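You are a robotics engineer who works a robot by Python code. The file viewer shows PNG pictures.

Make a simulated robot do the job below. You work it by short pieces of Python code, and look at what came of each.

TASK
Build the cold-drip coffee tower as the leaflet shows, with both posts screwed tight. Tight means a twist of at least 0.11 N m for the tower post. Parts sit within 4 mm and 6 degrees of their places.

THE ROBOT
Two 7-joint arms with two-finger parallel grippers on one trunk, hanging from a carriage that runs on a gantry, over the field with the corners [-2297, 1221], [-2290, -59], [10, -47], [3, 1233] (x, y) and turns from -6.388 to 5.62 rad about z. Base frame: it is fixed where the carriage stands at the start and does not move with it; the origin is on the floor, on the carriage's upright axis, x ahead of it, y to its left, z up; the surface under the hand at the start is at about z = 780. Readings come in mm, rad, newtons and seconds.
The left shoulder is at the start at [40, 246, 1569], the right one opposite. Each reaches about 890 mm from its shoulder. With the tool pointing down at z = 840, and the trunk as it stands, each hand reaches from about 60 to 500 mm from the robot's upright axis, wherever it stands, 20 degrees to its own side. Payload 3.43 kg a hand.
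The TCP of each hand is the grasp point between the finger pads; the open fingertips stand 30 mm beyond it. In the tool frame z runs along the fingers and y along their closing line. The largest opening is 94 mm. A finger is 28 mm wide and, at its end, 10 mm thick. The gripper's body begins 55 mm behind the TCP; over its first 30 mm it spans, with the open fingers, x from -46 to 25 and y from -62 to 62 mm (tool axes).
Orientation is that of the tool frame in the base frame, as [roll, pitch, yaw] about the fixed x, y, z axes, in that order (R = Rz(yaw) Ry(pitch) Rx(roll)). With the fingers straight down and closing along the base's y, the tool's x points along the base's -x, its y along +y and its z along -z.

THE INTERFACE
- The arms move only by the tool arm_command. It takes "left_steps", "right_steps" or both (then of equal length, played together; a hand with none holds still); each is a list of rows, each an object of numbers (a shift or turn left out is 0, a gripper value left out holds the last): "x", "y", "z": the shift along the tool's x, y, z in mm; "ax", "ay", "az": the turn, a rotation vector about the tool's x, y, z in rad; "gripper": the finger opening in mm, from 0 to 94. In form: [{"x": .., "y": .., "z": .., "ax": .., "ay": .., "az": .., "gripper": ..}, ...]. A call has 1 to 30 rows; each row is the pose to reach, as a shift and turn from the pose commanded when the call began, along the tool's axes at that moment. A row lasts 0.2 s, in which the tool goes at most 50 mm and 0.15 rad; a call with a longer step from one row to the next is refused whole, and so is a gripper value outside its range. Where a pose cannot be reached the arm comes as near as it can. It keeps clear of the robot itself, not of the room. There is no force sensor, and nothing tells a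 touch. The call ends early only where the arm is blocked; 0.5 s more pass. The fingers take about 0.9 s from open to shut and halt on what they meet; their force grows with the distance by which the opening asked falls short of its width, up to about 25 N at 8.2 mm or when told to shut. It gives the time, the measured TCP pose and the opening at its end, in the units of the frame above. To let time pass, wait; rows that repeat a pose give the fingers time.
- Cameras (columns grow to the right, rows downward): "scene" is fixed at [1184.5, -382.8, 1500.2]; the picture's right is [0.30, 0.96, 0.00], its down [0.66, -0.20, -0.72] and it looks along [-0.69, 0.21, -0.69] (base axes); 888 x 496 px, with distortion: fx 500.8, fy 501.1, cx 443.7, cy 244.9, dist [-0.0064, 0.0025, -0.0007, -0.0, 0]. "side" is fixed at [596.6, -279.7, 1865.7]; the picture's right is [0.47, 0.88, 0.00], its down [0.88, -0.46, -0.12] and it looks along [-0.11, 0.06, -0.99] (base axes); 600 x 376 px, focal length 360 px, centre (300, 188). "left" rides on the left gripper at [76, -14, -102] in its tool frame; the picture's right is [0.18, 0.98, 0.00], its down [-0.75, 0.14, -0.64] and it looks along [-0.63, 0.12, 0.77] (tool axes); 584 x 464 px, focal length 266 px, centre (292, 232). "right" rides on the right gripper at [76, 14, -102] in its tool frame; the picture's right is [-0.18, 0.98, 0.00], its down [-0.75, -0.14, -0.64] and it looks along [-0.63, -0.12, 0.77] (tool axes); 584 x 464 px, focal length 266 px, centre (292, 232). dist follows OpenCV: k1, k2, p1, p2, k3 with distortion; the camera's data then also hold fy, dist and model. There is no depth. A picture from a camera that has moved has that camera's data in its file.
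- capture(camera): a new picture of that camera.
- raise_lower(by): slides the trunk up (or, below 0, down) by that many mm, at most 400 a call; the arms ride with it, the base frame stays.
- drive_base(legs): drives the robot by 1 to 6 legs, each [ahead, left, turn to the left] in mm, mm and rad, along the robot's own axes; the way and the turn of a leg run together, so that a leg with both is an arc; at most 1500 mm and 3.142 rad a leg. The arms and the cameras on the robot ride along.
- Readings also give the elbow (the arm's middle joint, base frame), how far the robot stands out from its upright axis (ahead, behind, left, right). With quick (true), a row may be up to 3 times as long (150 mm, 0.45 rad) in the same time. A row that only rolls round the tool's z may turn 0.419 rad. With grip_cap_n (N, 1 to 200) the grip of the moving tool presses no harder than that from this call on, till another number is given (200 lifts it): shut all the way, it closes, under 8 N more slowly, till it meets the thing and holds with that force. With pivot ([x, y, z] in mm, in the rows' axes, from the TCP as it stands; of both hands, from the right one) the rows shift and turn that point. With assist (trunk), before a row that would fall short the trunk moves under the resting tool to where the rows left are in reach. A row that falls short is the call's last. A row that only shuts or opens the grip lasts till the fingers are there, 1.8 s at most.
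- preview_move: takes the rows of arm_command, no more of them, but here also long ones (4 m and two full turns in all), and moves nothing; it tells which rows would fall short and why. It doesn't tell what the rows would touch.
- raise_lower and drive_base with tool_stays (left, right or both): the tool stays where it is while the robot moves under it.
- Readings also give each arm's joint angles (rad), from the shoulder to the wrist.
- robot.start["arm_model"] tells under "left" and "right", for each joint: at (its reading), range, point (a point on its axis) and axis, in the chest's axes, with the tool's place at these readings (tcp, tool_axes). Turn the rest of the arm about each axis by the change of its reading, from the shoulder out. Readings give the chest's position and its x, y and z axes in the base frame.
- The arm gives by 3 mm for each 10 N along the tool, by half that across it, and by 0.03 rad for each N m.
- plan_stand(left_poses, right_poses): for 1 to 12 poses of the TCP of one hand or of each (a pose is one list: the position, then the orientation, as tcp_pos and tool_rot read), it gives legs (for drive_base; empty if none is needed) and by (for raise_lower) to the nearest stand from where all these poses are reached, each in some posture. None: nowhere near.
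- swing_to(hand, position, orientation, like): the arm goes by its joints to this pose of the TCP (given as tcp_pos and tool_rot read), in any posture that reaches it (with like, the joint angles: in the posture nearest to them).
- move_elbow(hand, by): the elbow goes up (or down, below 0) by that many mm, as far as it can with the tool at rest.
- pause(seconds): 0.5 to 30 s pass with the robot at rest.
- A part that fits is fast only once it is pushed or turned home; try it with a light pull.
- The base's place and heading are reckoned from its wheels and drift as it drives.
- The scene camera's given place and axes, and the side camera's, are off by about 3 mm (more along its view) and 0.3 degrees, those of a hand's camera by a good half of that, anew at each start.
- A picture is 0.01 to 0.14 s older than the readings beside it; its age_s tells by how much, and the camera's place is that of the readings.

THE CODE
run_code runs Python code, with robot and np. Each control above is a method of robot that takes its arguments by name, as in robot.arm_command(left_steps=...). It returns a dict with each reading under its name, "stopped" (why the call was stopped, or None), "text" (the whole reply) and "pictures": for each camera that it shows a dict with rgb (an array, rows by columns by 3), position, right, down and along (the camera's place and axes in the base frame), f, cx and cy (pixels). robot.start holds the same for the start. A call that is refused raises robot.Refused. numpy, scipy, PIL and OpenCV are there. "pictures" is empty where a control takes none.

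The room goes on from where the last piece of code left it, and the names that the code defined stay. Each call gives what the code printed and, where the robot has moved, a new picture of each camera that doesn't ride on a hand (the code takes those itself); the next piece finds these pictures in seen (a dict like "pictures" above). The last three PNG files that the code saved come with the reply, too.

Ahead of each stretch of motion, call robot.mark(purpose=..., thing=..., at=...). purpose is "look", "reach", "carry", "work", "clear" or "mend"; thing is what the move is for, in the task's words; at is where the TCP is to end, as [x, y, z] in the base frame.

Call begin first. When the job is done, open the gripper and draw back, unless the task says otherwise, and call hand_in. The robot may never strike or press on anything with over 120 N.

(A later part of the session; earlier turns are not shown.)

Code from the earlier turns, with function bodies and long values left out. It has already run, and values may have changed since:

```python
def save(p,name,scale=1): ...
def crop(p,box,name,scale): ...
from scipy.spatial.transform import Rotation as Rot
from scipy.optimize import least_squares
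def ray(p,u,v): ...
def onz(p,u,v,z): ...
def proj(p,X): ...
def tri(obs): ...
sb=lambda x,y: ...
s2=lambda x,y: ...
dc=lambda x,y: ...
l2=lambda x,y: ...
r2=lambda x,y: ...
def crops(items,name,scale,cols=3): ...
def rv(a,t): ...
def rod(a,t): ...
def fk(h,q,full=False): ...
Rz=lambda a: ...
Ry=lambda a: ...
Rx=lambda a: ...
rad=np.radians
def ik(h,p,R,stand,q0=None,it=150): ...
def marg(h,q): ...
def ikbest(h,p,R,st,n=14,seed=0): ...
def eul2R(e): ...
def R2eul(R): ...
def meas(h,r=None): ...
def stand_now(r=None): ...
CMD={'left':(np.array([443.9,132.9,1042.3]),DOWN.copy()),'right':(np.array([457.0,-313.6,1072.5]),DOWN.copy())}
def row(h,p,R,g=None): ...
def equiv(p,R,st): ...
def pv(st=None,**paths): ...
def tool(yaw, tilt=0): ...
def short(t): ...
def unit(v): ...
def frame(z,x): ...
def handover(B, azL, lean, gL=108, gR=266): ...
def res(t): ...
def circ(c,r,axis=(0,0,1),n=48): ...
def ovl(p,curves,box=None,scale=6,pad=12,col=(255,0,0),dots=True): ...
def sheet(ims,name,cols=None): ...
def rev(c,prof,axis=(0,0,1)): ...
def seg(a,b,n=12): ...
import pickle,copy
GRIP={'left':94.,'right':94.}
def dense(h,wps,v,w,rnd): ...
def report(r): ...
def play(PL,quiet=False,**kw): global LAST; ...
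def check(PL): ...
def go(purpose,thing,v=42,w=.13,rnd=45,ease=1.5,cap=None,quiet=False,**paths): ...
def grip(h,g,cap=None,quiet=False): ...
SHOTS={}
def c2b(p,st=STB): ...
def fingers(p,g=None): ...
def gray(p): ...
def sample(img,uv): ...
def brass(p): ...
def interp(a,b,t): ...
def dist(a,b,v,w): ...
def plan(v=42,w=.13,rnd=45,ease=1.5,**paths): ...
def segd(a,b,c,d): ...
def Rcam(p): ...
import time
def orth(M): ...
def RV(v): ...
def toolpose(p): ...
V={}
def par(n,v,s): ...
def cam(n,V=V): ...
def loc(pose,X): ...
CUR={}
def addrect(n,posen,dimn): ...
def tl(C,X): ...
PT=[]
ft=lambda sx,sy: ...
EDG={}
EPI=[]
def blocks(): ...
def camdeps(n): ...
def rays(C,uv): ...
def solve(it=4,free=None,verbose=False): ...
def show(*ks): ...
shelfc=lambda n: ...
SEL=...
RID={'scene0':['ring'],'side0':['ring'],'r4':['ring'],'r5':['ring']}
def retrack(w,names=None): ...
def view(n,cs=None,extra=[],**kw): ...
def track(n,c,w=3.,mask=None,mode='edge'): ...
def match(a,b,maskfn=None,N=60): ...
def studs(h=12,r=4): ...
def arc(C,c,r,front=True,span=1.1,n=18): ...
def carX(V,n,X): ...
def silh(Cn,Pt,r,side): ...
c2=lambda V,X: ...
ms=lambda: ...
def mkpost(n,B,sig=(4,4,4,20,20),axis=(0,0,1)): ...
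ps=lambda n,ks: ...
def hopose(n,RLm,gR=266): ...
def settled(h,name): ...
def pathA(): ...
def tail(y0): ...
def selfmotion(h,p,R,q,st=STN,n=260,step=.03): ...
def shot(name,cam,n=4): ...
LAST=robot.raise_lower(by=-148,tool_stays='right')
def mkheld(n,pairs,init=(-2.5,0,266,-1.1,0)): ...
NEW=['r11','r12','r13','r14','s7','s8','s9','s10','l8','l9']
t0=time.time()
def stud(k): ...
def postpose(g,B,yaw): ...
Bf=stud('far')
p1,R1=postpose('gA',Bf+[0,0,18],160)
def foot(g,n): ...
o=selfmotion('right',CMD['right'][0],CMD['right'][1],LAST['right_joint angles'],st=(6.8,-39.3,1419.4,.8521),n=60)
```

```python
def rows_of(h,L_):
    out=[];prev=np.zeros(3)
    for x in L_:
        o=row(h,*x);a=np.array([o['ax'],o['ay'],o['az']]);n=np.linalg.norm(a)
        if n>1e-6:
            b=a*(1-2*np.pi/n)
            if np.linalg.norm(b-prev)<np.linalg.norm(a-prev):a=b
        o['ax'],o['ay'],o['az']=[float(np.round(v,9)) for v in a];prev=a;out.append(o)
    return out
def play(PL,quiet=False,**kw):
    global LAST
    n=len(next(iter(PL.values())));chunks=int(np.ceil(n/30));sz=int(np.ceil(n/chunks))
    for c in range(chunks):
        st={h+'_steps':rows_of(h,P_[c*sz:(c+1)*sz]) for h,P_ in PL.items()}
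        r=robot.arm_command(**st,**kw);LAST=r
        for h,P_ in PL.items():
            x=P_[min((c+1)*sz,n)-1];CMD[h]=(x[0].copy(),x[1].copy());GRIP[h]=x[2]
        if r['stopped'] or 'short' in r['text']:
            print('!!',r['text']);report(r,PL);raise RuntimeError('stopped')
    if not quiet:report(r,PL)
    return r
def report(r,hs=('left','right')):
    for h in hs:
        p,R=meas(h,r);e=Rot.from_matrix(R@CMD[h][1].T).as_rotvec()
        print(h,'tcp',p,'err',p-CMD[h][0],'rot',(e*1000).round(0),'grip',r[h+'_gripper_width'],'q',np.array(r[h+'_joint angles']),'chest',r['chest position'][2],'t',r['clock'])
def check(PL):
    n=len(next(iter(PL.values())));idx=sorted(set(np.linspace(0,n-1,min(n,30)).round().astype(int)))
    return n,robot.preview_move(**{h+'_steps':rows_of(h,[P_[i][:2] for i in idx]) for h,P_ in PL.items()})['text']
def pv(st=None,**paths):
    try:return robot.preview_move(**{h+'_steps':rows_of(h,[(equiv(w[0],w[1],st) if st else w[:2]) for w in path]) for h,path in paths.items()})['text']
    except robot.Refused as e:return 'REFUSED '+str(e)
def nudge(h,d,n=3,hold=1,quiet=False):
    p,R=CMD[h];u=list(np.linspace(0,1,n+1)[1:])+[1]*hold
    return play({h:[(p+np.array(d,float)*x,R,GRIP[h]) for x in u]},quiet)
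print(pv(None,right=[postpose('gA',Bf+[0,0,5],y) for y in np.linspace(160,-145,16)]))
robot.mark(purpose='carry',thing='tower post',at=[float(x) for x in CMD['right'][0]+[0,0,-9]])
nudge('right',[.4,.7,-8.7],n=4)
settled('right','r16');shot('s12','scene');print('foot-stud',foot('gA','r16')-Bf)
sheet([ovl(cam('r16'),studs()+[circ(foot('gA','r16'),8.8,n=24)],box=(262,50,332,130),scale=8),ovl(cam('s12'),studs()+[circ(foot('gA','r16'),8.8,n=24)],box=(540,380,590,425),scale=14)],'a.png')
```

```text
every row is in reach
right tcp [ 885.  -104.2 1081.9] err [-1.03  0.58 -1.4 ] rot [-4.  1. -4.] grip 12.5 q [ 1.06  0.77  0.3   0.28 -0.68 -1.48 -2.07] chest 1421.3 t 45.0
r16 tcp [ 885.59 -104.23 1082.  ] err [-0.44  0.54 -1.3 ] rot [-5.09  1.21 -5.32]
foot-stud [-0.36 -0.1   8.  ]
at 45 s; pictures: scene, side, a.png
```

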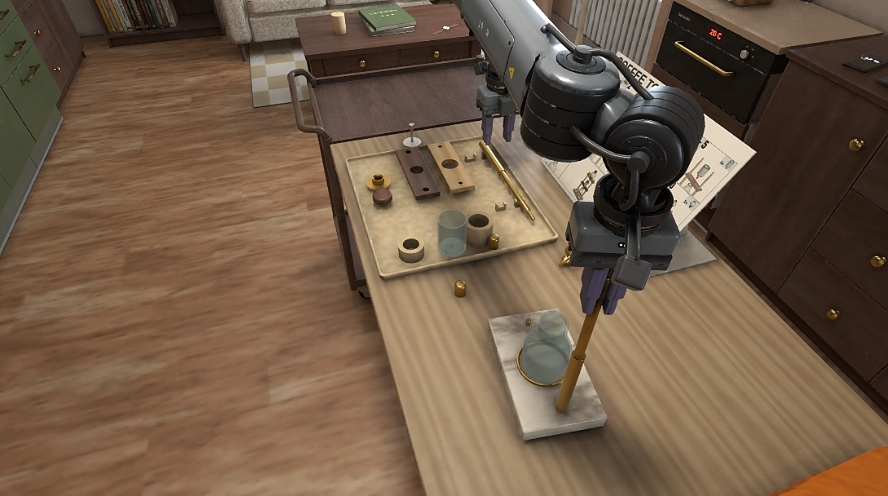

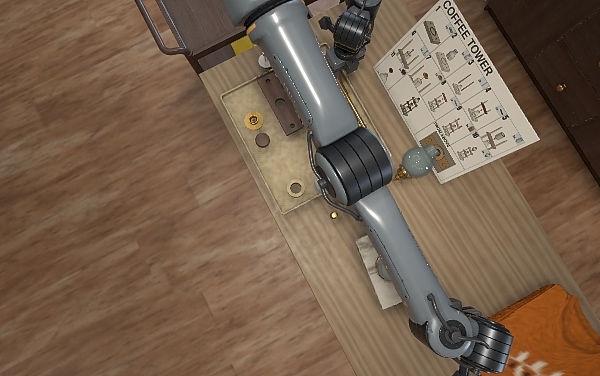

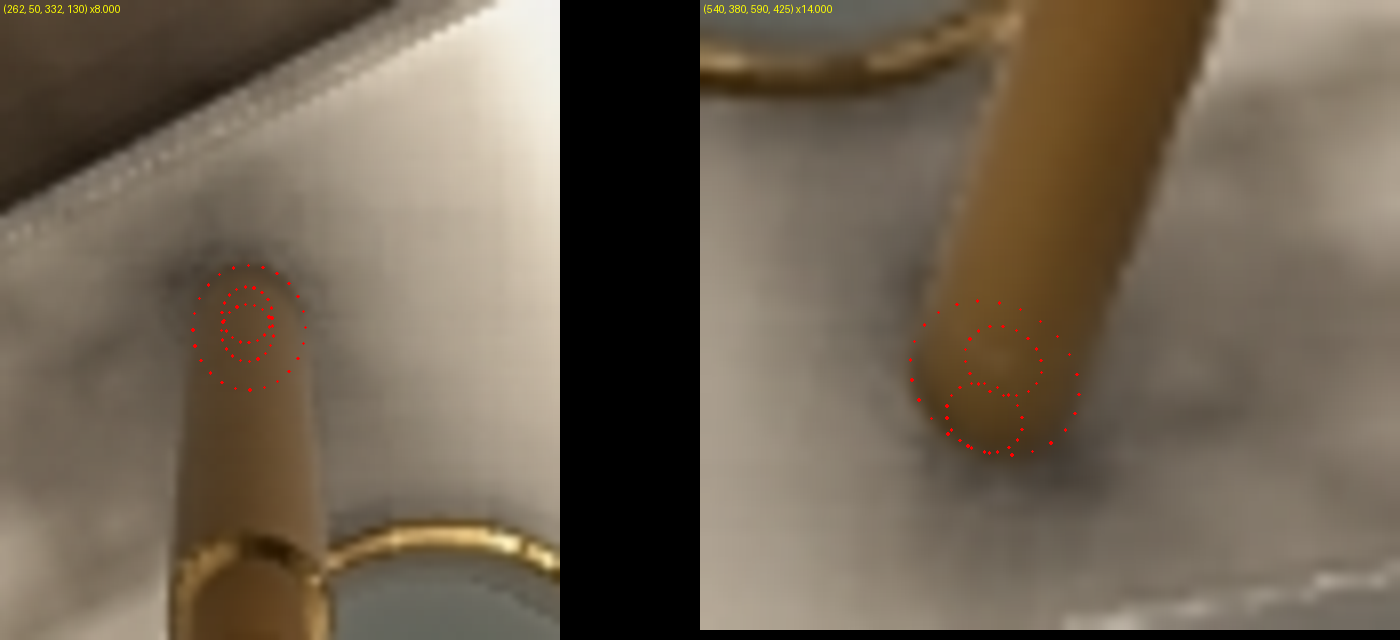

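```python
robot.mark(purpose='work',thing='tower post',at=[float(x) for x in CMD['right'][0]+[0,0,-4.5]])
nudge('right',[0,0,-4.5],n=2)
settled('right','r17');shot('s13','scene');print('foot-stud',foot('gA','r17')-Bf)
def footview(g,rn,sn,box=(540,380,590,425)):
    sheet([ovl(cam(rn),studs()+[circ(foot(g,rn),8.8,n=24)],box=(262,50,332,130),scale=7),ovl(cam(sn),[circ(foot(g,rn),8.8,n=24)],box=box,scale=12)],'a.png')
footview('gA','r17','s13')
```

```text
right tcp [ 885.7 -104.5 1081.5] err [-0.33  0.28  2.7 ] rot [-2.  1. -4.] grip 12.5 q [ 1.06  0.77  0.3   0.28 -0.68 -1.48 -2.07] chest 1421.4 t 45.8
r17 tcp [ 885.68 -104.91 1081.93] err [-0.35 -0.14  3.13] rot [-2.39  2.15 -4.75]
foot-stud [-0.52 -0.06  7.93]
at 46 s; pictures: scene, side, a.png
```

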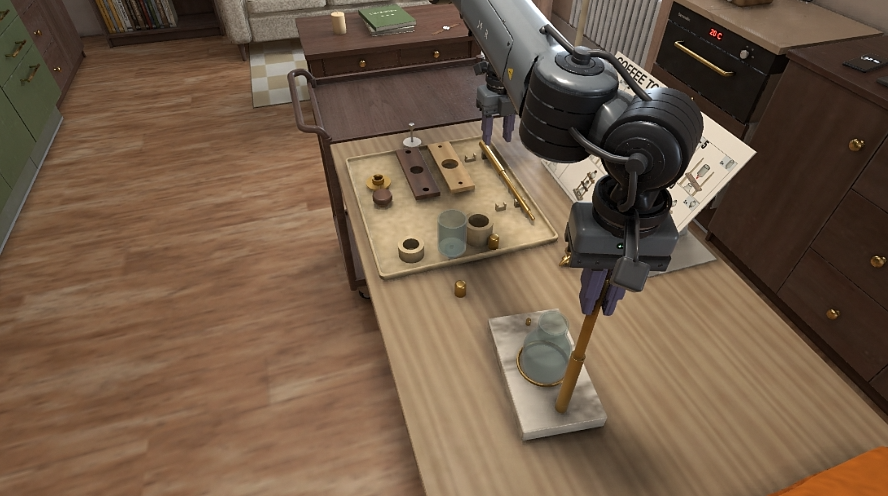

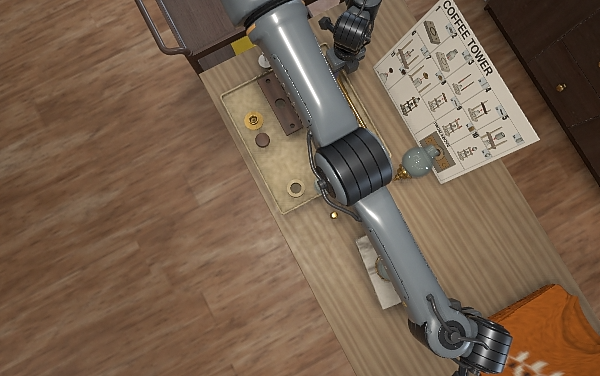

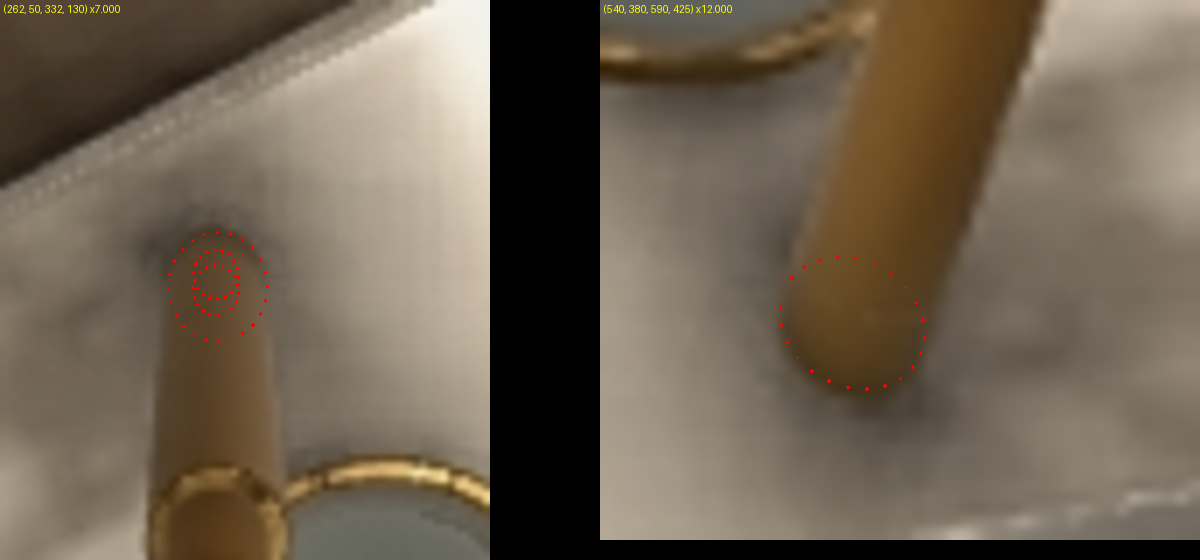

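```python
def stroke(ang,dz=0,off=(0,0),w=.33,g=None,hold=1,ease=1.5,d=(0,0),quiet=False):
    p0,R0_=CMD['right'];o=np.r_[off,0.];n=int(np.ceil(abs(ang)/w+ease));k=np.arange(n)+.5
    sp=np.minimum(1,np.minimum(k,n-k)/ease);u=list(np.cumsum(sp)/sp.sum())+[1]*hold;L_=[]
    for x in u:
        R=R0_@Rz(ang*x);L_.append((p0+R0_@o-R@o+np.r_[d,dz]*x,R,GRIP['right'] if g is None else g))
    n_,t=check({'right':L_})
    if not t.startswith('every'):raise RuntimeError(t)
    return play({'right':L_},quiet)
robot.mark(purpose='work',thing='tower post',at=[float(x) for x in CMD['right'][0]])
stroke(rad(272),dz=0,off=(-1.4,0))
settled('right','r18');shot('s14','scene');print('foot-stud',foot('gA','r18')-Bf)
footview('gA','r18','s14')
```

```text
right tcp [ 884.6 -103.2 1079.4] err [-0.64 -0.2   0.6 ] rot [-3.  1. -3.] grip 12.5 q [ 1.12  0.62  0.34  0.29  0.67 -1.48  1.45] chest 1423.8 t 49.4
r18 tcp [ 885.14 -103.86 1080.02] err [-0.1  -0.86  1.22] rot [-2.26  1.29 -2.5 ]
foot-stud [-0.19 -0.55  6.02]
at 49 s; pictures: scene, side, a.png
```

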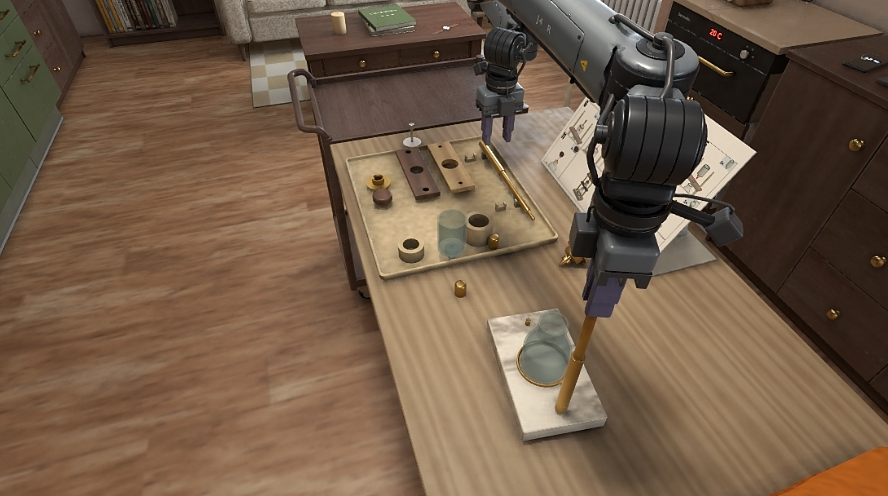

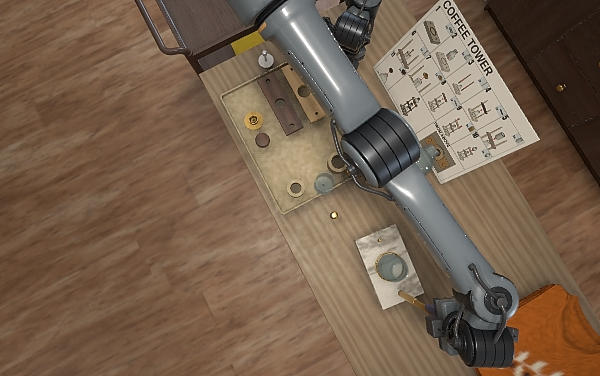

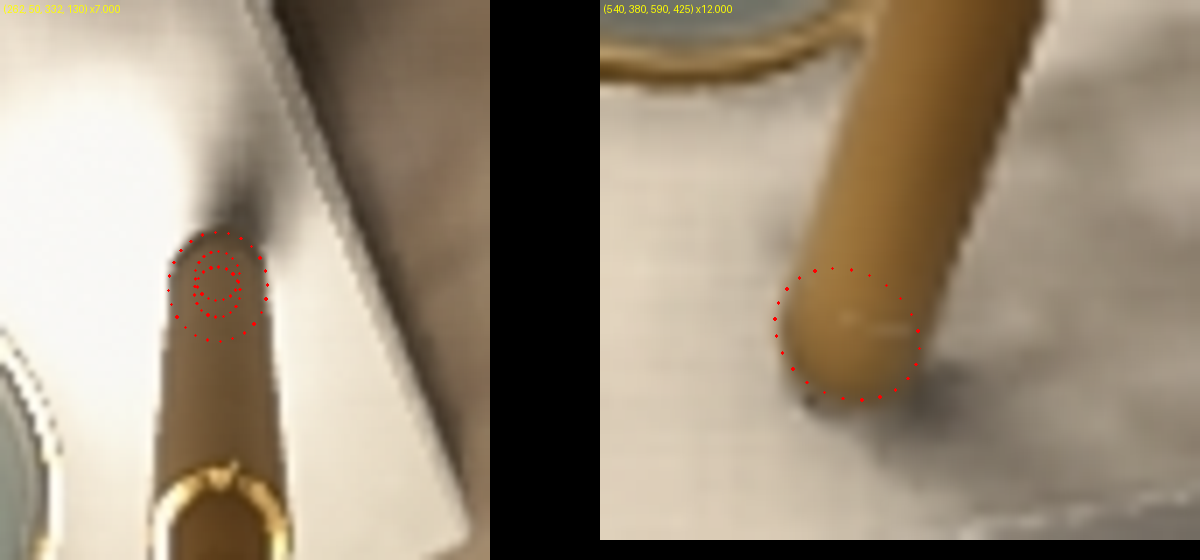

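```python
def fitbase(names,edges=(0,1,2,3),w=(2,1.2),base0=None):
    # base pose (x,y,yaw) from its edges in the given pictures, cameras held fixed
    keep=V['base'].copy()
    if base0 is not None:V['base']=np.array(base0,float)
    for ww in w:
        ob=[]
        for n in names:
            C=cam(n)
            for e in edges:
                c='basee%d'%e;old=EDG.pop((n,c),None);track(n,c,ww)
                if (n,c) in EDG:ob.append((C,c,*EDG.pop((n,c))))
                if old is not None:EDG[n,c]=old
        b0=V['base'].copy()
        def f(x):
            V['base']=b0+[x[0],x[1],0,x[2]];return np.concatenate([((proj(C,CUR[c][0](V,C)[i])-t)*nr).sum(1) for C,c,i,t,nr in ob])
        f(least_squares(f,[0,0,0],loss='cauchy',f_scale=.3).x)
    out=V['base'].copy();V['base']=keep;return out
for n in('s5','s10','s13','s14'):print(n,fitbase([n]))
def shoulder(n,v0=215,v1=255):
    im=SHOTS[n]['rgb'].astype(float)[v0:v1,289:295].mean((1,2));return im
def stepv(n):
    return SHOTS[n]['rgb'][100:140,288:296].astype(float).mean((1,2))
sheet([ovl(cam(n),[],box=(270,205,314,260),scale=8) for n in('r14','r17','r18')],'a.png')
```

```text
s5 [ 804.55  -95.96  808.73 -114.29]
s10 [ 804.72  -95.87  808.73 -115.5 ]
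s13 [ 804.93  -96.01  808.73 -114.28]
s14 [ 804.88  -96.29  808.73 -110.43]
at 49 s; pictures: a.png
```

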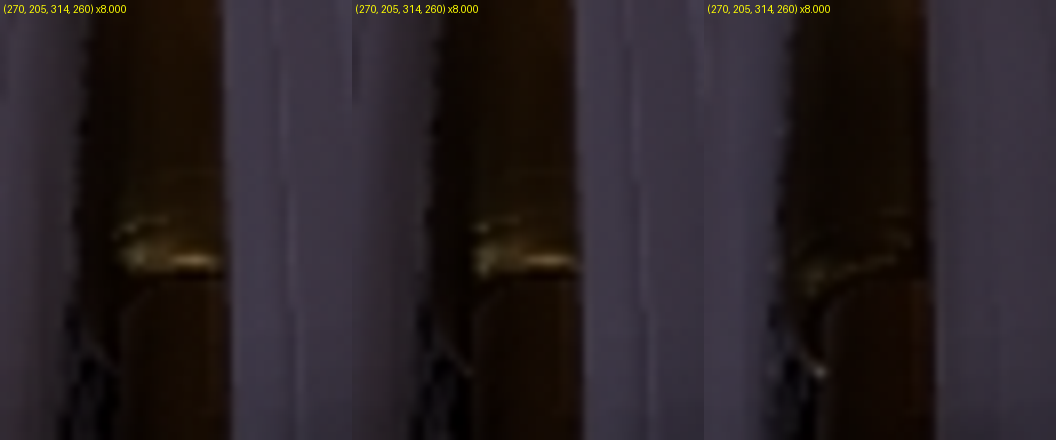

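```python
def stroke(ang,dz=0,off=(0,0),w=.33,g=None,hold=1,ease=1.5,d=(0,0),quiet=False,dry=False):
    global LAST
    p0,R0_=CMD['right'];o=np.r_[off,0.];n=int(np.ceil(abs(ang)/w+ease));k=np.arange(n)+.5
    sp=np.minimum(1,np.minimum(k,n-k)/ease);u=list(np.cumsum(sp)/sp.sum())+[1]*hold;rows=[]
    for x in u:
        s=o-Rz(ang*x)@o+R0_.T@np.r_[d,dz]*x
        rows.append(dict(x=float(s[0]),y=float(s[1]),z=float(s[2]),az=float(ang*x)))
    t=robot.preview_move(right_steps=rows)['text']
    if dry:return t
    if not t.startswith('every'):raise RuntimeError(t)
    LAST=robot.arm_command(right_steps=rows);CMD['right']=(p0+R0_@s,R0_@Rz(ang))
    if LAST['stopped'] or 'short' in LAST['text']:print('!!',LAST['text']);raise RuntimeError
    if not quiet:report(LAST,['right'])
robot.mark(purpose='work',thing='tower post',at=[float(x) for x in CMD['right'][0]])
stroke(rad(85),dz=-.3,off=(-1.4,0))
t,R=settled('right','r19');print('foot-stud',foot('gA','r19')-Bf)
grip('right',28)
t,R=settled('right','r20');shot('s15','scene');shot('d15','side')
print(fitbase(['s15']))
for a in(340,360,380):print(a,res(stroke(-rad(a),dry=True,w=.4)))
pF,ptF=mkpost('pF',Bf+[0,0,5],sig=(1,1,3,6,6))
sheet([ovl(cam('r20'),pF(),box=(230,70,360,280),scale=4),ovl(cam('s15'),pF(),scale=840)],'a.png')
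```

```text
right tcp [ 886.3 -104.8 1079.8] err [ 0.24 -0.09  1.3 ] rot [ 0. -1. -3.] grip 12.5 q [ 1.15  0.62  0.34  0.25  0.69 -1.45  2.92] chest 1419.9 t 50.9
r19 tcp [ 886.3  -104.9  1079.95] err [ 0.24 -0.2   1.45] rot [ 0.26 -0.32 -3.29]
foot-stud [0.73 0.59 5.95]
right tcp [ 885.8 -102.5 1077.6] err [-0.26  2.21 -0.9 ] rot [ 0. -1. -3.] grip 28.4 q [ 1.15  0.62  0.34  0.25  0.68 -1.45  2.93] chest 1419.9 t 51.8
r20 tcp [ 886.24 -103.26 1077.99] err [ 0.19  1.45 -0.52] rot [ 0.42 -0.89 -4.32]
[ 805.11  -96.74  808.73 -105.66]
340 ok
360 ok
380 ok
at 52 s; pictures: scene, side, a.png
```

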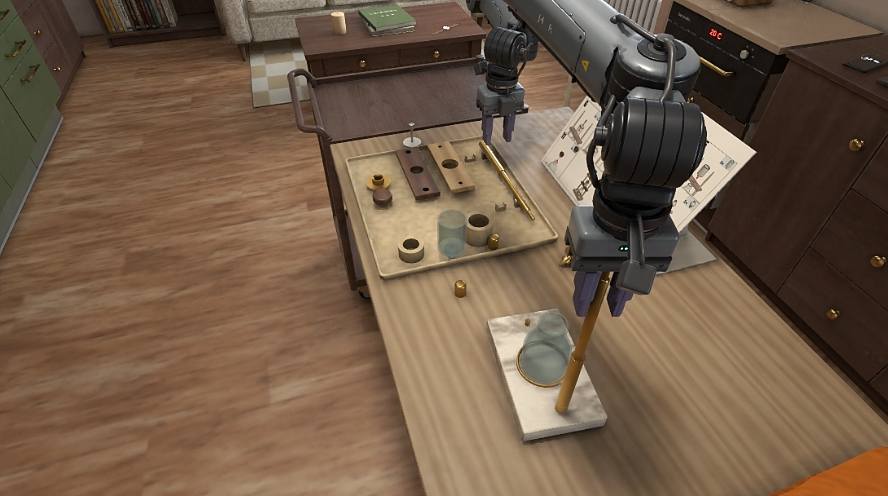

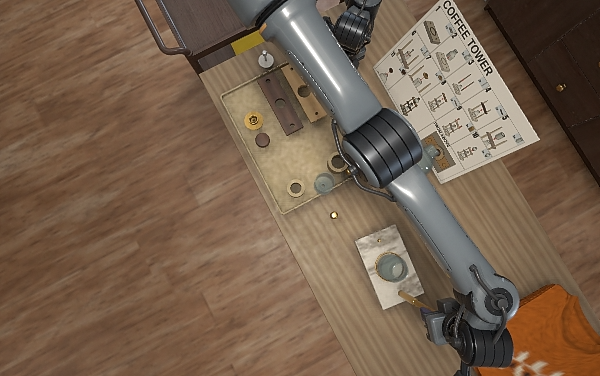

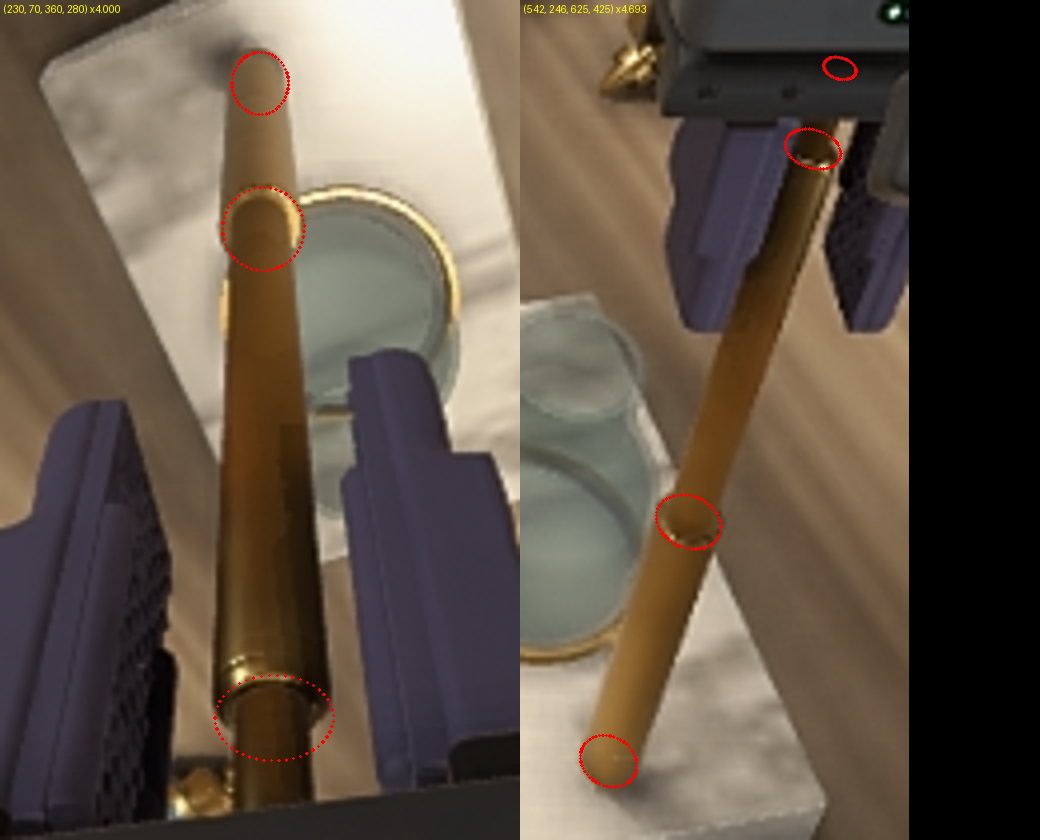

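```python
def postfit(n,shots,extra=None,w=(2,1.2)):
    # fit only post n (and shot noise) to its outline in the given pictures
    saved=dict(EDG);EDG.clear();pts=PT[:];PT.clear();ep=EPI[:];EPI.clear()
    try:
        for ww in w:
            for s,cs in shots.items():
                for c in cs:track(s,c,ww*(1.5 if SHOTS[s]['cam'] in CMD else .8))
            solve(2,free=lambda k:k==n or (k[0]=='n' and k[1:] in shots))
    finally:
        EDG.clear();EDG.update(saved);PT[:]=pts;EPI[:]=ep
    show(n)
def addshoulder(n):
    ax=lambda V:unit([V[n][3]/1000,V[n][4]/1000,1])
    CUR[n+'sh']=(lambda V,C:arc(C,V[n][:3]+ax(V)*285,3.75,span=1.,n=9),[n])
    CUR[n+'st']=(lambda V,C:arc(C,V[n][:3]+ax(V)*133,8.8,span=1.,n=9),[n])
addshoulder('pF')
postfit('pF',{'r20':ps('pF','ab')+['pFbot'],'s15':ps('pF','ab')+['pFbot'],'d15':ps('pF','a')})
sheet([ovl(cam(n),[circ(V['pF'][:3],8.8,n=24),circ(np.r_[V['pF'][:2],808.7],8.8,n=24)],box=b,scale=s) for n,b,s in(('s15',(548,392,578,420),20),('d15',(388,280,418,308),20),('r20',(278,72,312,104),18))],'a.png')
```

```text
pF [ 884.81 -105.04  812.29    2.15   -3.71] +- [0.22 0.18 0.64 1.89 1.4 ]
at 52 s; pictures: a.png
```

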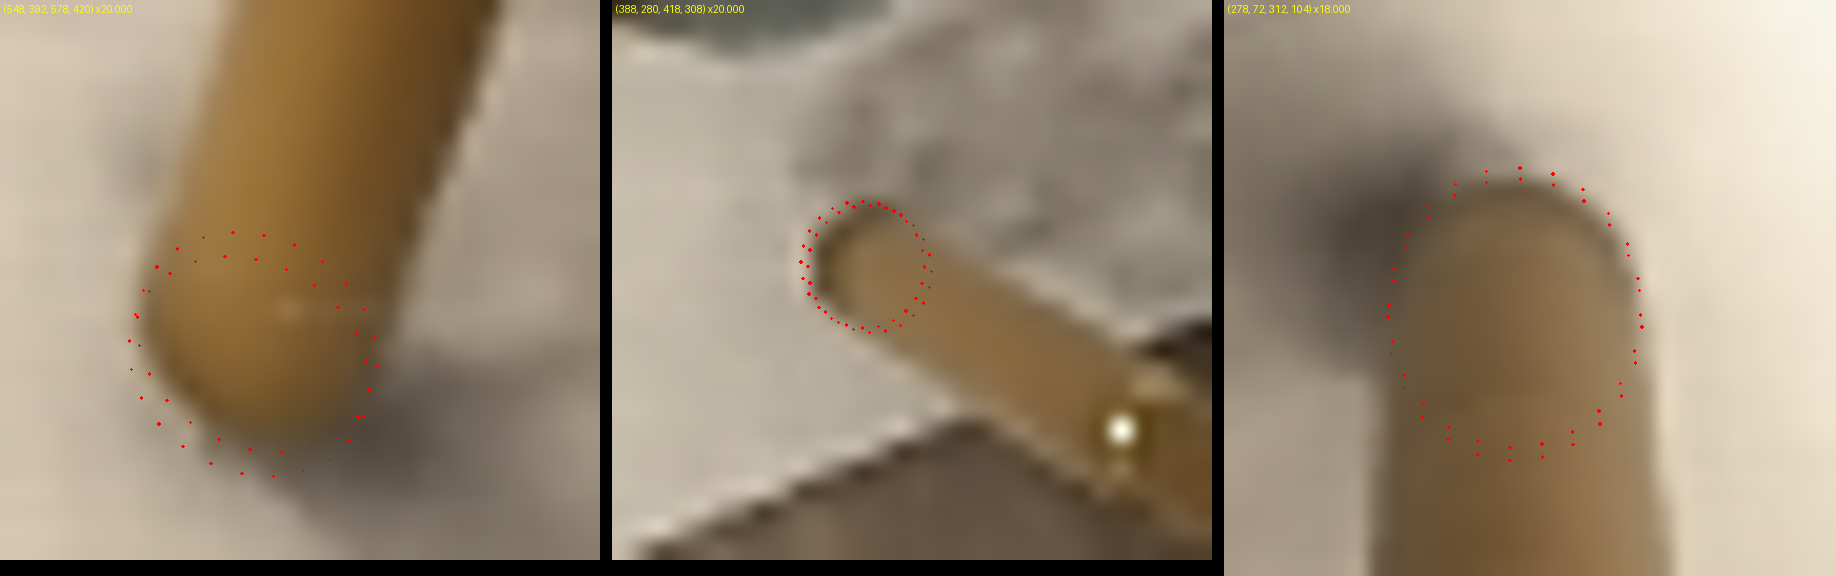

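```python
robot.mark(purpose='work',thing='tower post',at=[885.5,-106,1078])
stroke(-rad(370),w=.41,d=(-.55,-2.2),hold=0)
t,R=settled('right','r21');shot('s16','scene')
postfit('pF',{'r21':ps('pF','ab'),'r20':ps('pF','ab')+['pFbot'],'s15':ps('pF','ab')+['pFbot'],'s16':ps('pF','ab')})
def inhand(n,rn,ptf):
    t,R=cam(rn)['tcp'];s=t[2]-V[n][2];return R.T@(ptf(V,[s])[0]-t),s
print(inhand('pF','r21',ptF))
sheet([ovl(cam('r21'),pF(),box=(230,70,360,280),scale=3),ovl(cam('s16'),pF(),scale=640)],'a.png')
```

```text
right tcp [ 884.7 -106.  1077.4] err [-0.81  0.91 -1.1 ] rot [-6.  1. -3.] grip 28.4 q [ 1.07  0.77  0.28  0.26 -0.68 -1.46 -2.3 ] chest 1419.5 t 56.0
r21 tcp [ 884.95 -106.21 1077.26] err [-0.55  0.7  -1.24] rot [-5.24  1.57 -2.43]
pF [ 884.44 -104.68  811.08    1.63   -3.8 ] +- [0.33 0.29 0.91 1.51 1.05]
(array([-0.09, -1.02, -0.  ]), np.float64(266.1741179589484))
at 56 s; pictures: scene, side, a.png
```

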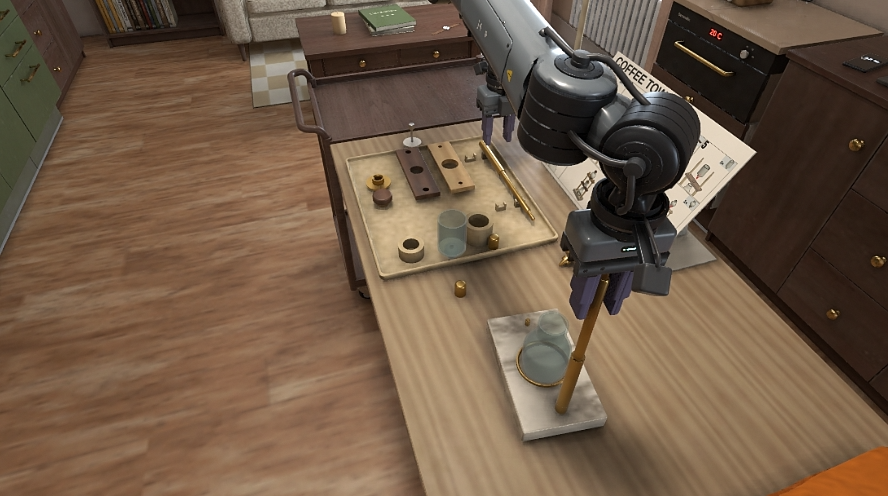

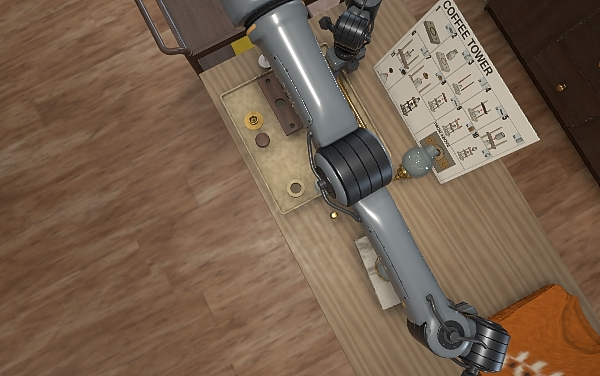

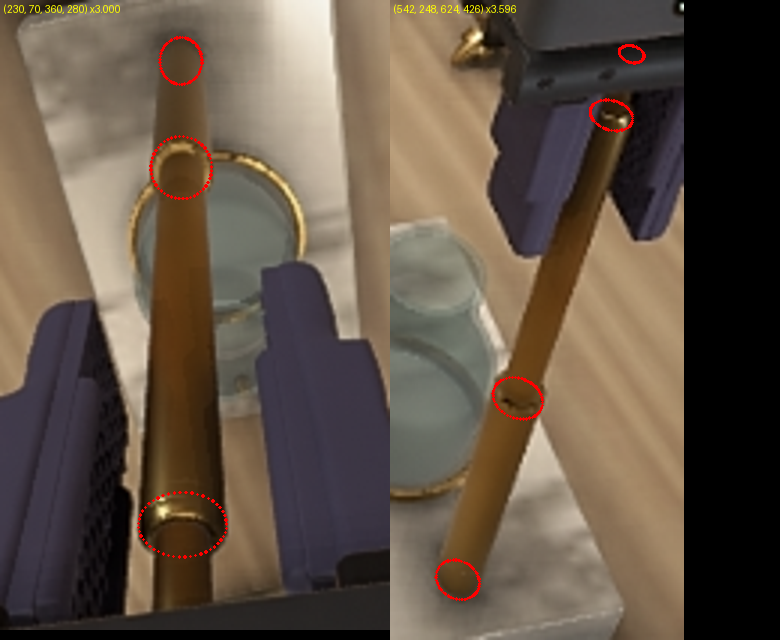

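```python
def topz(sn,n='pF',ref='s16'):
    # height change of the post from the shift of its lower step in the scene picture
    C=cam(sn);X=V[n][:3]+[0,0,133];uv=proj(C,X)[0];e=proj(C,X+[0,0,1])[0]-uv
    from scipy.optimize import minimize
    gx,gy=np.meshgrid(np.arange(-8,8.1,.5),np.arange(-8,8.1,.5));G=np.stack([gx,gy],-1)+uv
    A=sample(SHOTS[ref]['rgb'],G);A=(A-A.mean((0,1)))/A.std()
    def f(d):
        B=sample(SHOTS[sn]['rgb'],G+d);B=(B-B.mean((0,1)))/B.std();return ((A-B)**2).mean()
    d=minimize(f,[0,0],method='Nelder-Mead',options=dict(initial_simplex=[[0,0],[1,0],[0,1]])).x
    return round(d@e/(e@e),2),d.round(2)
robot.mark(purpose='work',thing='tower post',at=[float(x) for x in CMD['right'][0]])
grip('right',8.2);t0_,_=settled('right','r22');shot('s17','scene')
stroke(rad(365),dz=-3.2,w=.36,d=(0,-.3))
t1_,_=settled('right','r23');shot('s18','scene')
print('hand dz',t1_[2]-t0_[2]);print(fitbase(['s18']));print([ (n,topz(n)) for n in('s15','s17','s18')])
sheet([ovl(cam(n),[circ(V['pF'][:3],8.8,n=24)],box=(545,340,595,420),scale=9) for n in('s16','s17','s18')],'a.png')
```

```text
right tcp [ 885.4 -104.4 1077.5] err [-0.11  2.51 -1.  ] rot [ 1.  2. -1.] grip 12.8 q [ 1.08  0.77  0.28  0.26 -0.67 -1.46 -2.31] chest 1419.3 t 57.1
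r22 tcp [ 885.64 -104.93 1077.56] err [ 0.13  1.97 -0.95] rot [ 0.64  2.39 -0.49]
right tcp [ 885.  -106.  1076.5] err [-0.51  1.21  1.2 ] rot [ -0.   7. -11.] grip 12.7 q [ 1.15  0.63  0.34  0.23  0.66 -1.44  2.86] chest 1420.5 t 61.4
r23 tcp [ 885.79 -105.94 1076.19] err [0.29 1.27 0.89] rot [ 1.04  6.05 -9.97]
hand dz -1.3632588049310925
[ 805.1   -96.8   808.73 -105.9 ]
[('s15', (np.float64(0.6), array([ 0.3 , -0.19]))), ('s17', (np.float64(-0.12), array([0.01, 0.06]))), ('s18', (np.float64(-0.3), array([0.26, 0.23])))]
at 61 s; pictures: scene, side, a.png
```

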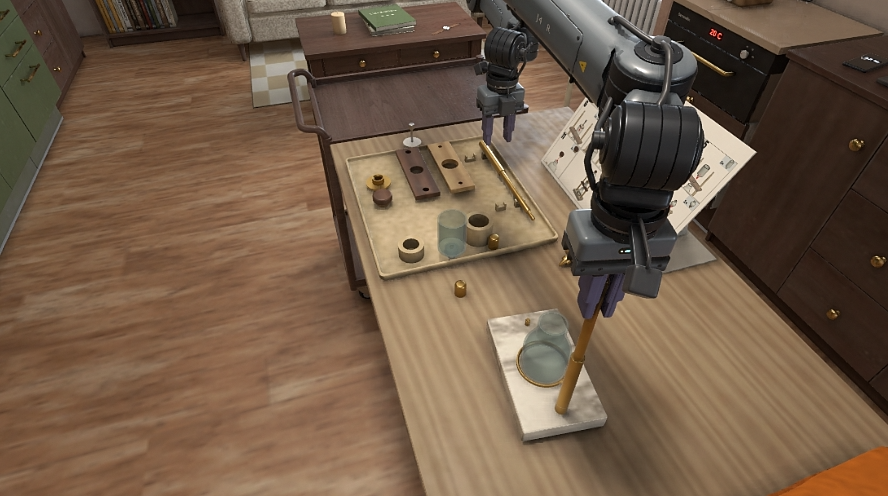

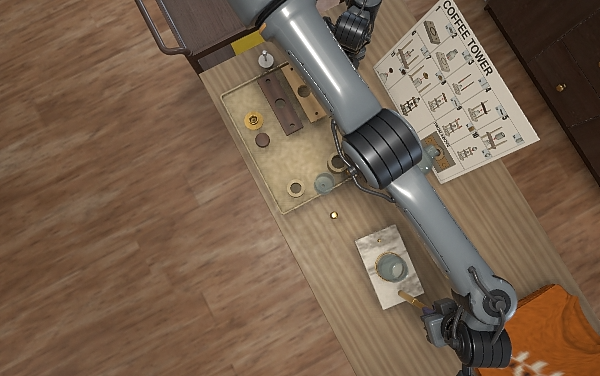

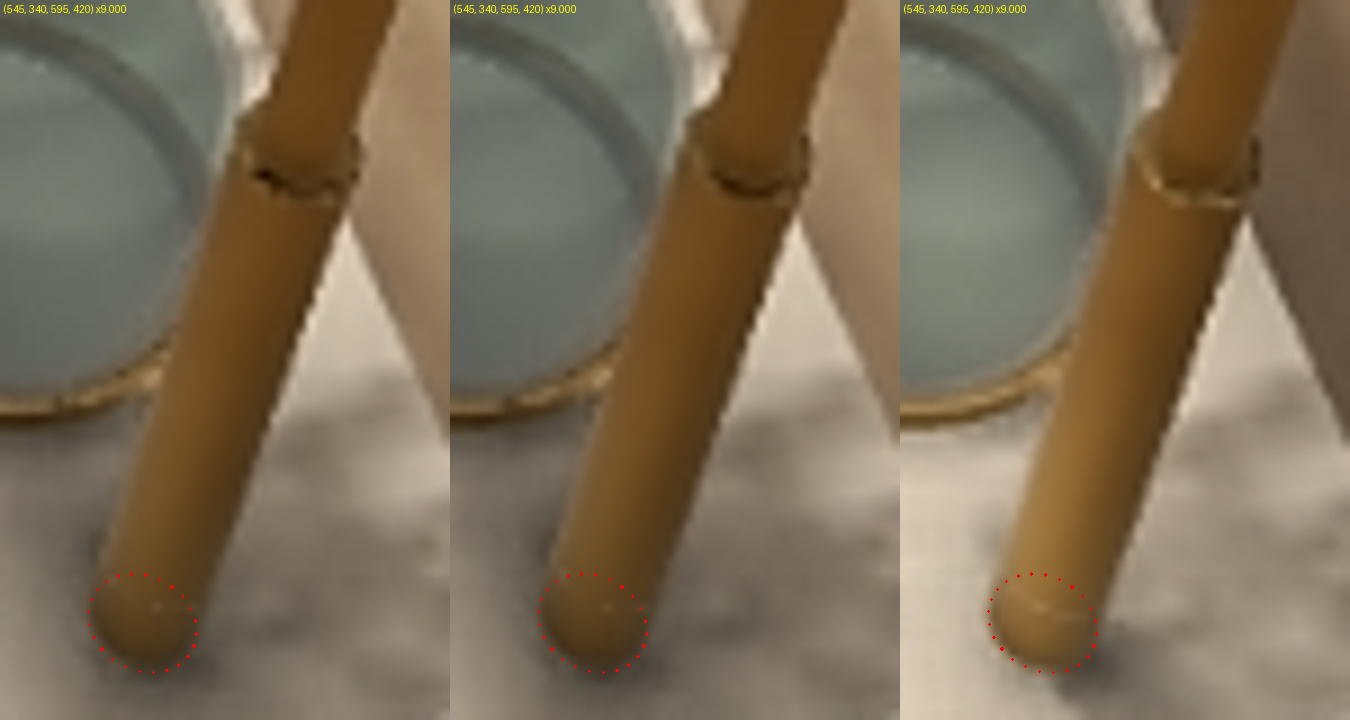

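```python
sheet([ovl(cam(n),[],box=(268,100,318,270),scale=5) for n in('r14','r17','r19','r22','r23')],'a.png')
for n in('r14','r17','r19','r22','r23'):
    im=SHOTS[n]['rgb'].astype(float);pr=im[225:260,291:296].sum(2).mean(1);g=np.gradient(pr)
    b=im[70:100,290:294,2].mean(1);gb=np.gradient(b);k=gb.argmin();kk=k+.5*(gb[k-1]-gb[k+1])/(gb[k-1]-2*gb[k]+gb[k+1])
    j=g.argmin();jj=j+.5*(g[j-1]-g[j+1])/(g[j-1]-2*g[j]+g[j+1])
    print(n,'shoulder edge',round(225.5+jj,2),'foot edge',round(70.5+kk,2),'tcp z',toolpose(SHOTS[n])[0][2].round(2))
C=cam('r23');t,R=C['tcp'];print(proj(C,t+R@[3.7,0,-19]),proj(C,t+R@[3.7,0,-20]),proj(C,t+R@[4.7,0,-19]))
```

```text
r14 shoulder edge 238.55 foot edge 72.98 tcp z 1116.86
r17 shoulder edge 238.54 foot edge 82.26 tcp z 1081.93
r19 shoulder edge 238.57 foot edge 82.46 tcp z 1079.95
r22 shoulder edge 241.98 foot edge 81.43 tcp z 1077.56
r23 shoulder edge 242.53 foot edge 81.11 tcp z 1076.19
[[291.14 238.74]] [[291.12 240.33]] [[290.69 236.97]]
at 61 s; pictures: a.png
```

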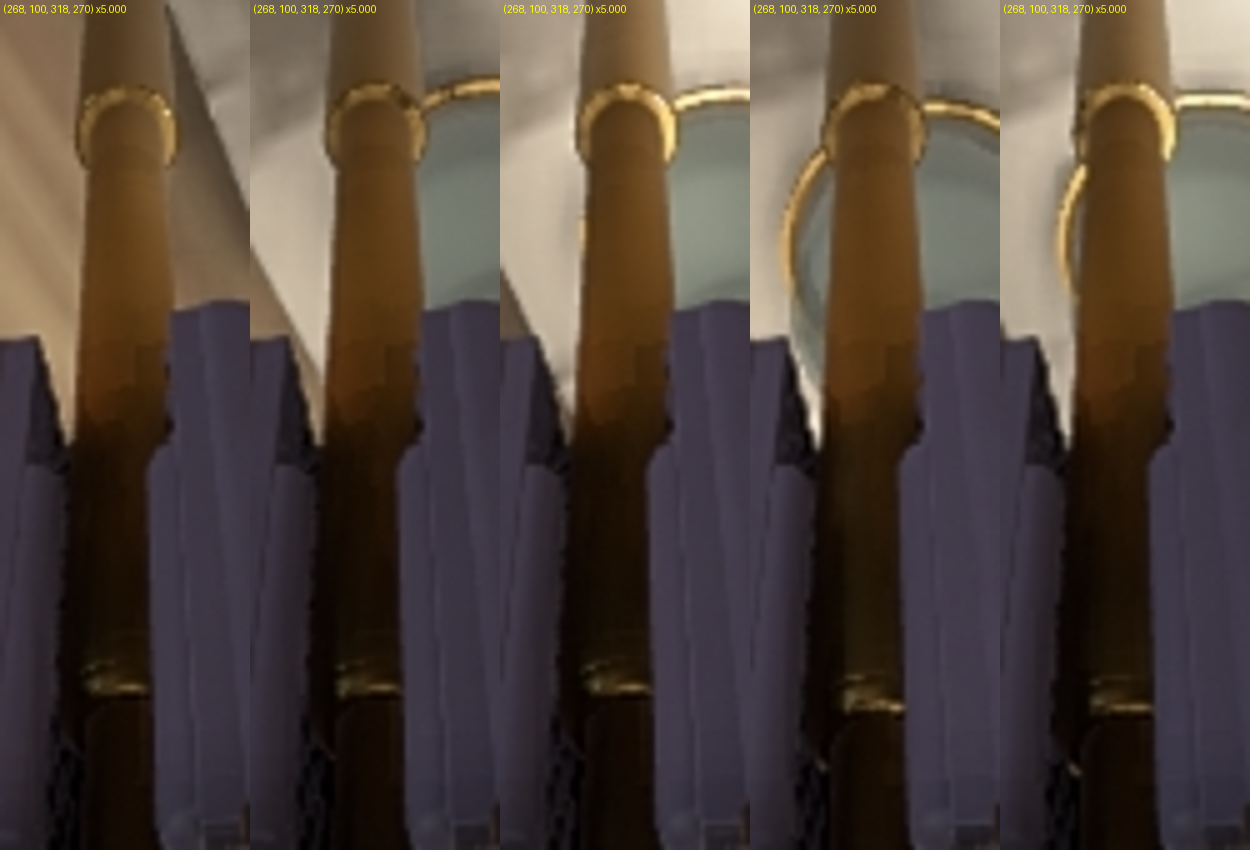

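```python
def shoulder_px(n):
    im=SHOTS[n]['rgb'].astype(float);pr=im[222:262,291:296].sum(2).mean(1);g=np.gradient(pr);j=int(np.clip(g.argmin(),1,len(g)-2))
    return round(222.5+j+.5*(g[j-1]-g[j+1])/(g[j-1]-2*g[j]+g[j+1]),2)
LOG=[]
def cycle(k,ang=375,up=2.0,dz=-3.2,g=8.2,d=(0,0),back=None):
    robot.mark(purpose='work',thing='tower post',at=[float(x) for x in CMD['right'][0]])
    grip('right',26,quiet=True);stroke(-rad(back or ang),w=.41,dz=up,d=d,hold=0,quiet=True);grip('right',g,quiet=True)
    a=shot(k+'a','right',2);za=toolpose(a)[0]-CMD['right'][0];ta=toolpose(a)[0]
    stroke(rad(ang),dz=dz,w=.38,quiet=True)
    b=shot(k+'b','right',2);zb=toolpose(b)[0]-CMD['right'][0];shot(k+'s','scene',2)
    sl=(shoulder_px(k+'b')-shoulder_px(k+'a'))/1.59
    print(k,'tcp',ta,'->',toolpose(b)[0],'err',za,zb,'shoulder',shoulder_px(k+'a'),shoulder_px(k+'b'),'post dz',round(toolpose(b)[0][2]-ta[2]+sl,2),'base',fitbase([k+'s'],base0=BASE),'q7',LAST['right_joint angles'][6],'grip',LAST['right_gripper_width'])
BASE=np.array([805.1,-96.8,808.73,-105.9])
cycle('f3',ang=370,up=3.2,back=368)
```

```text
f3 tcp [ 885.83 -106.26 1077.56] -> [ 884.81 -105.06 1075.94] err [ 0.32  0.95 -0.95] [-0.7   2.14  0.64] shoulder 239.52 239.52 post dz -1.62 base [ 805.1   -96.77  808.73 -105.94] q7 2.88 grip 12.5
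at 71 s; pictures: scene, side
```

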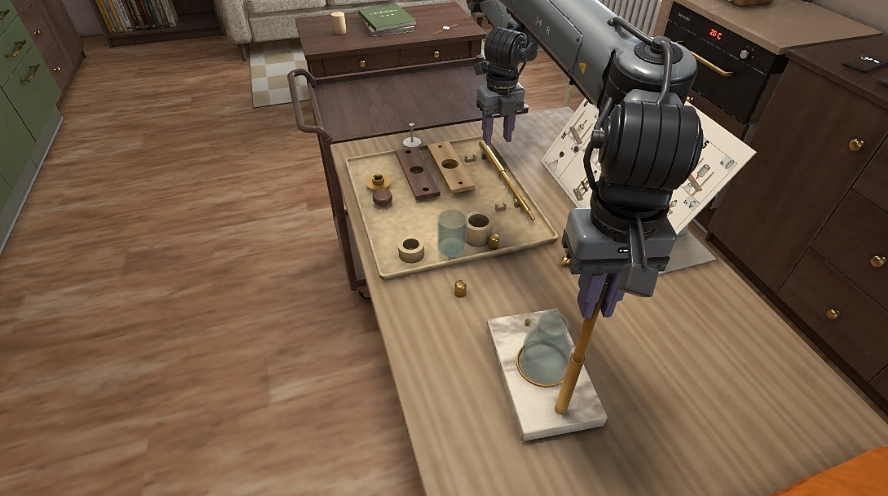

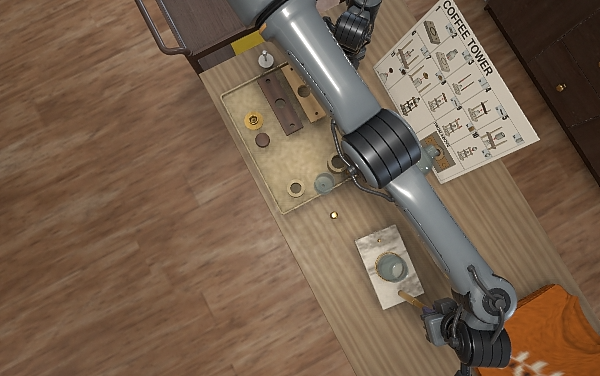

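```python
cycle('f4',ang=370,up=2.0,d=(0,.4))
def height(n):return round(toolpose(SHOTS[n])[0][2]+(shoulder_px(n)-238.55)/1.59-265.28-808.73,2)
print([(n,height(n)) for n in('r17','r18','r19','r22','r23','f3a','f3b','f4a','f4b')])
```

```text
f4 tcp [ 885.38 -105.94 1077.05] -> [ 884.6  -105.62 1073.29] err [-0.13  0.87 -0.26] [-0.91  1.19 -0.81] shoulder 239.52 239.63 post dz -3.69 base [ 805.12  -96.79  808.73 -106.25] q7 2.878 grip 12.7
[('r17', np.float64(7.92)), ('r18', np.float64(5.95)), ('r19', np.float64(5.96)), ('r22', np.float64(5.7)), ('r23', np.float64(4.69)), ('f3a', np.float64(4.16)), ('f3b', np.float64(2.54)), ('f4a', np.float64(3.65)), ('f4b', np.float64(-0.04))]
at 81 s; pictures: scene, side
```

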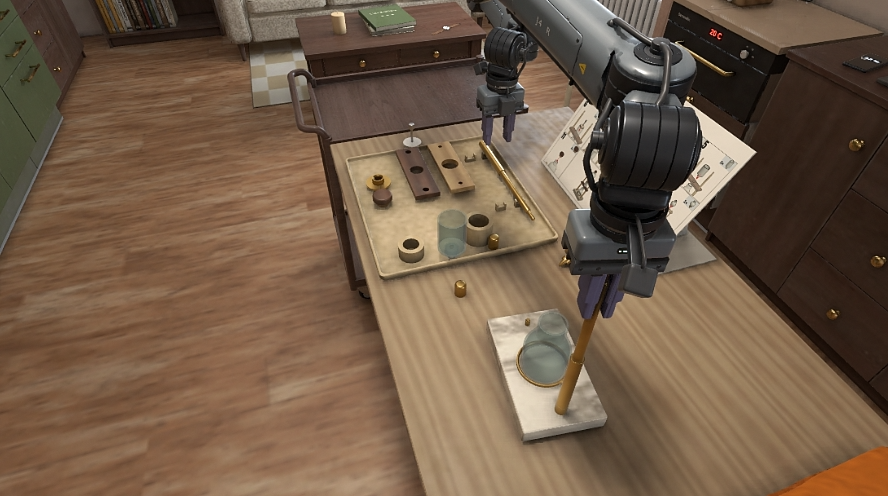

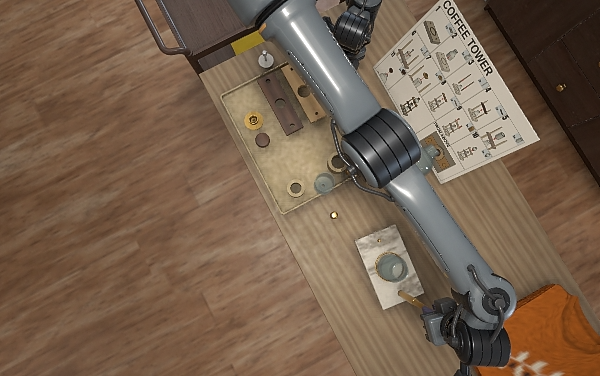

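```python
cycle('f5',ang=110,back=200,up=1.5,dz=-3.0)
print([(n,height(n)) for n in('f5a','f5b')]);report(LAST,['right'])
for n in('f5a','f5b'):
    p=SHOTS[n];print(Rot.from_matrix(toolpose(p)[1]@p['cmd'][1].T).as_rotvec()*1000)
```

```text
f5 tcp [ 886.26 -105.63 1073.66] -> [ 884.87 -108.12 1073.  ] err [ 0.75  1.18 -1.94] [-0.63 -1.31  0.39] shoulder 238.41 236.17 post dz -2.07 base [ 805.05  -96.69  808.73 -105.54] q7 1.73 grip 12.9
[('f5a', np.float64(-0.44)), ('f5b', np.float64(-2.51))]
right tcp [ 884.4 -108.4 1072.7] err [-1.11 -1.59  0.1 ] rot [-4.  2. -9.] grip 12.9 q [ 0.9   0.62  0.41  0.58  0.22 -1.62  1.73] chest 1420.3 t 87.0
[-0.69  7.41 -1.06]
[-3.09  1.66 -9.66]
at 87 s; pictures: scene, side
```

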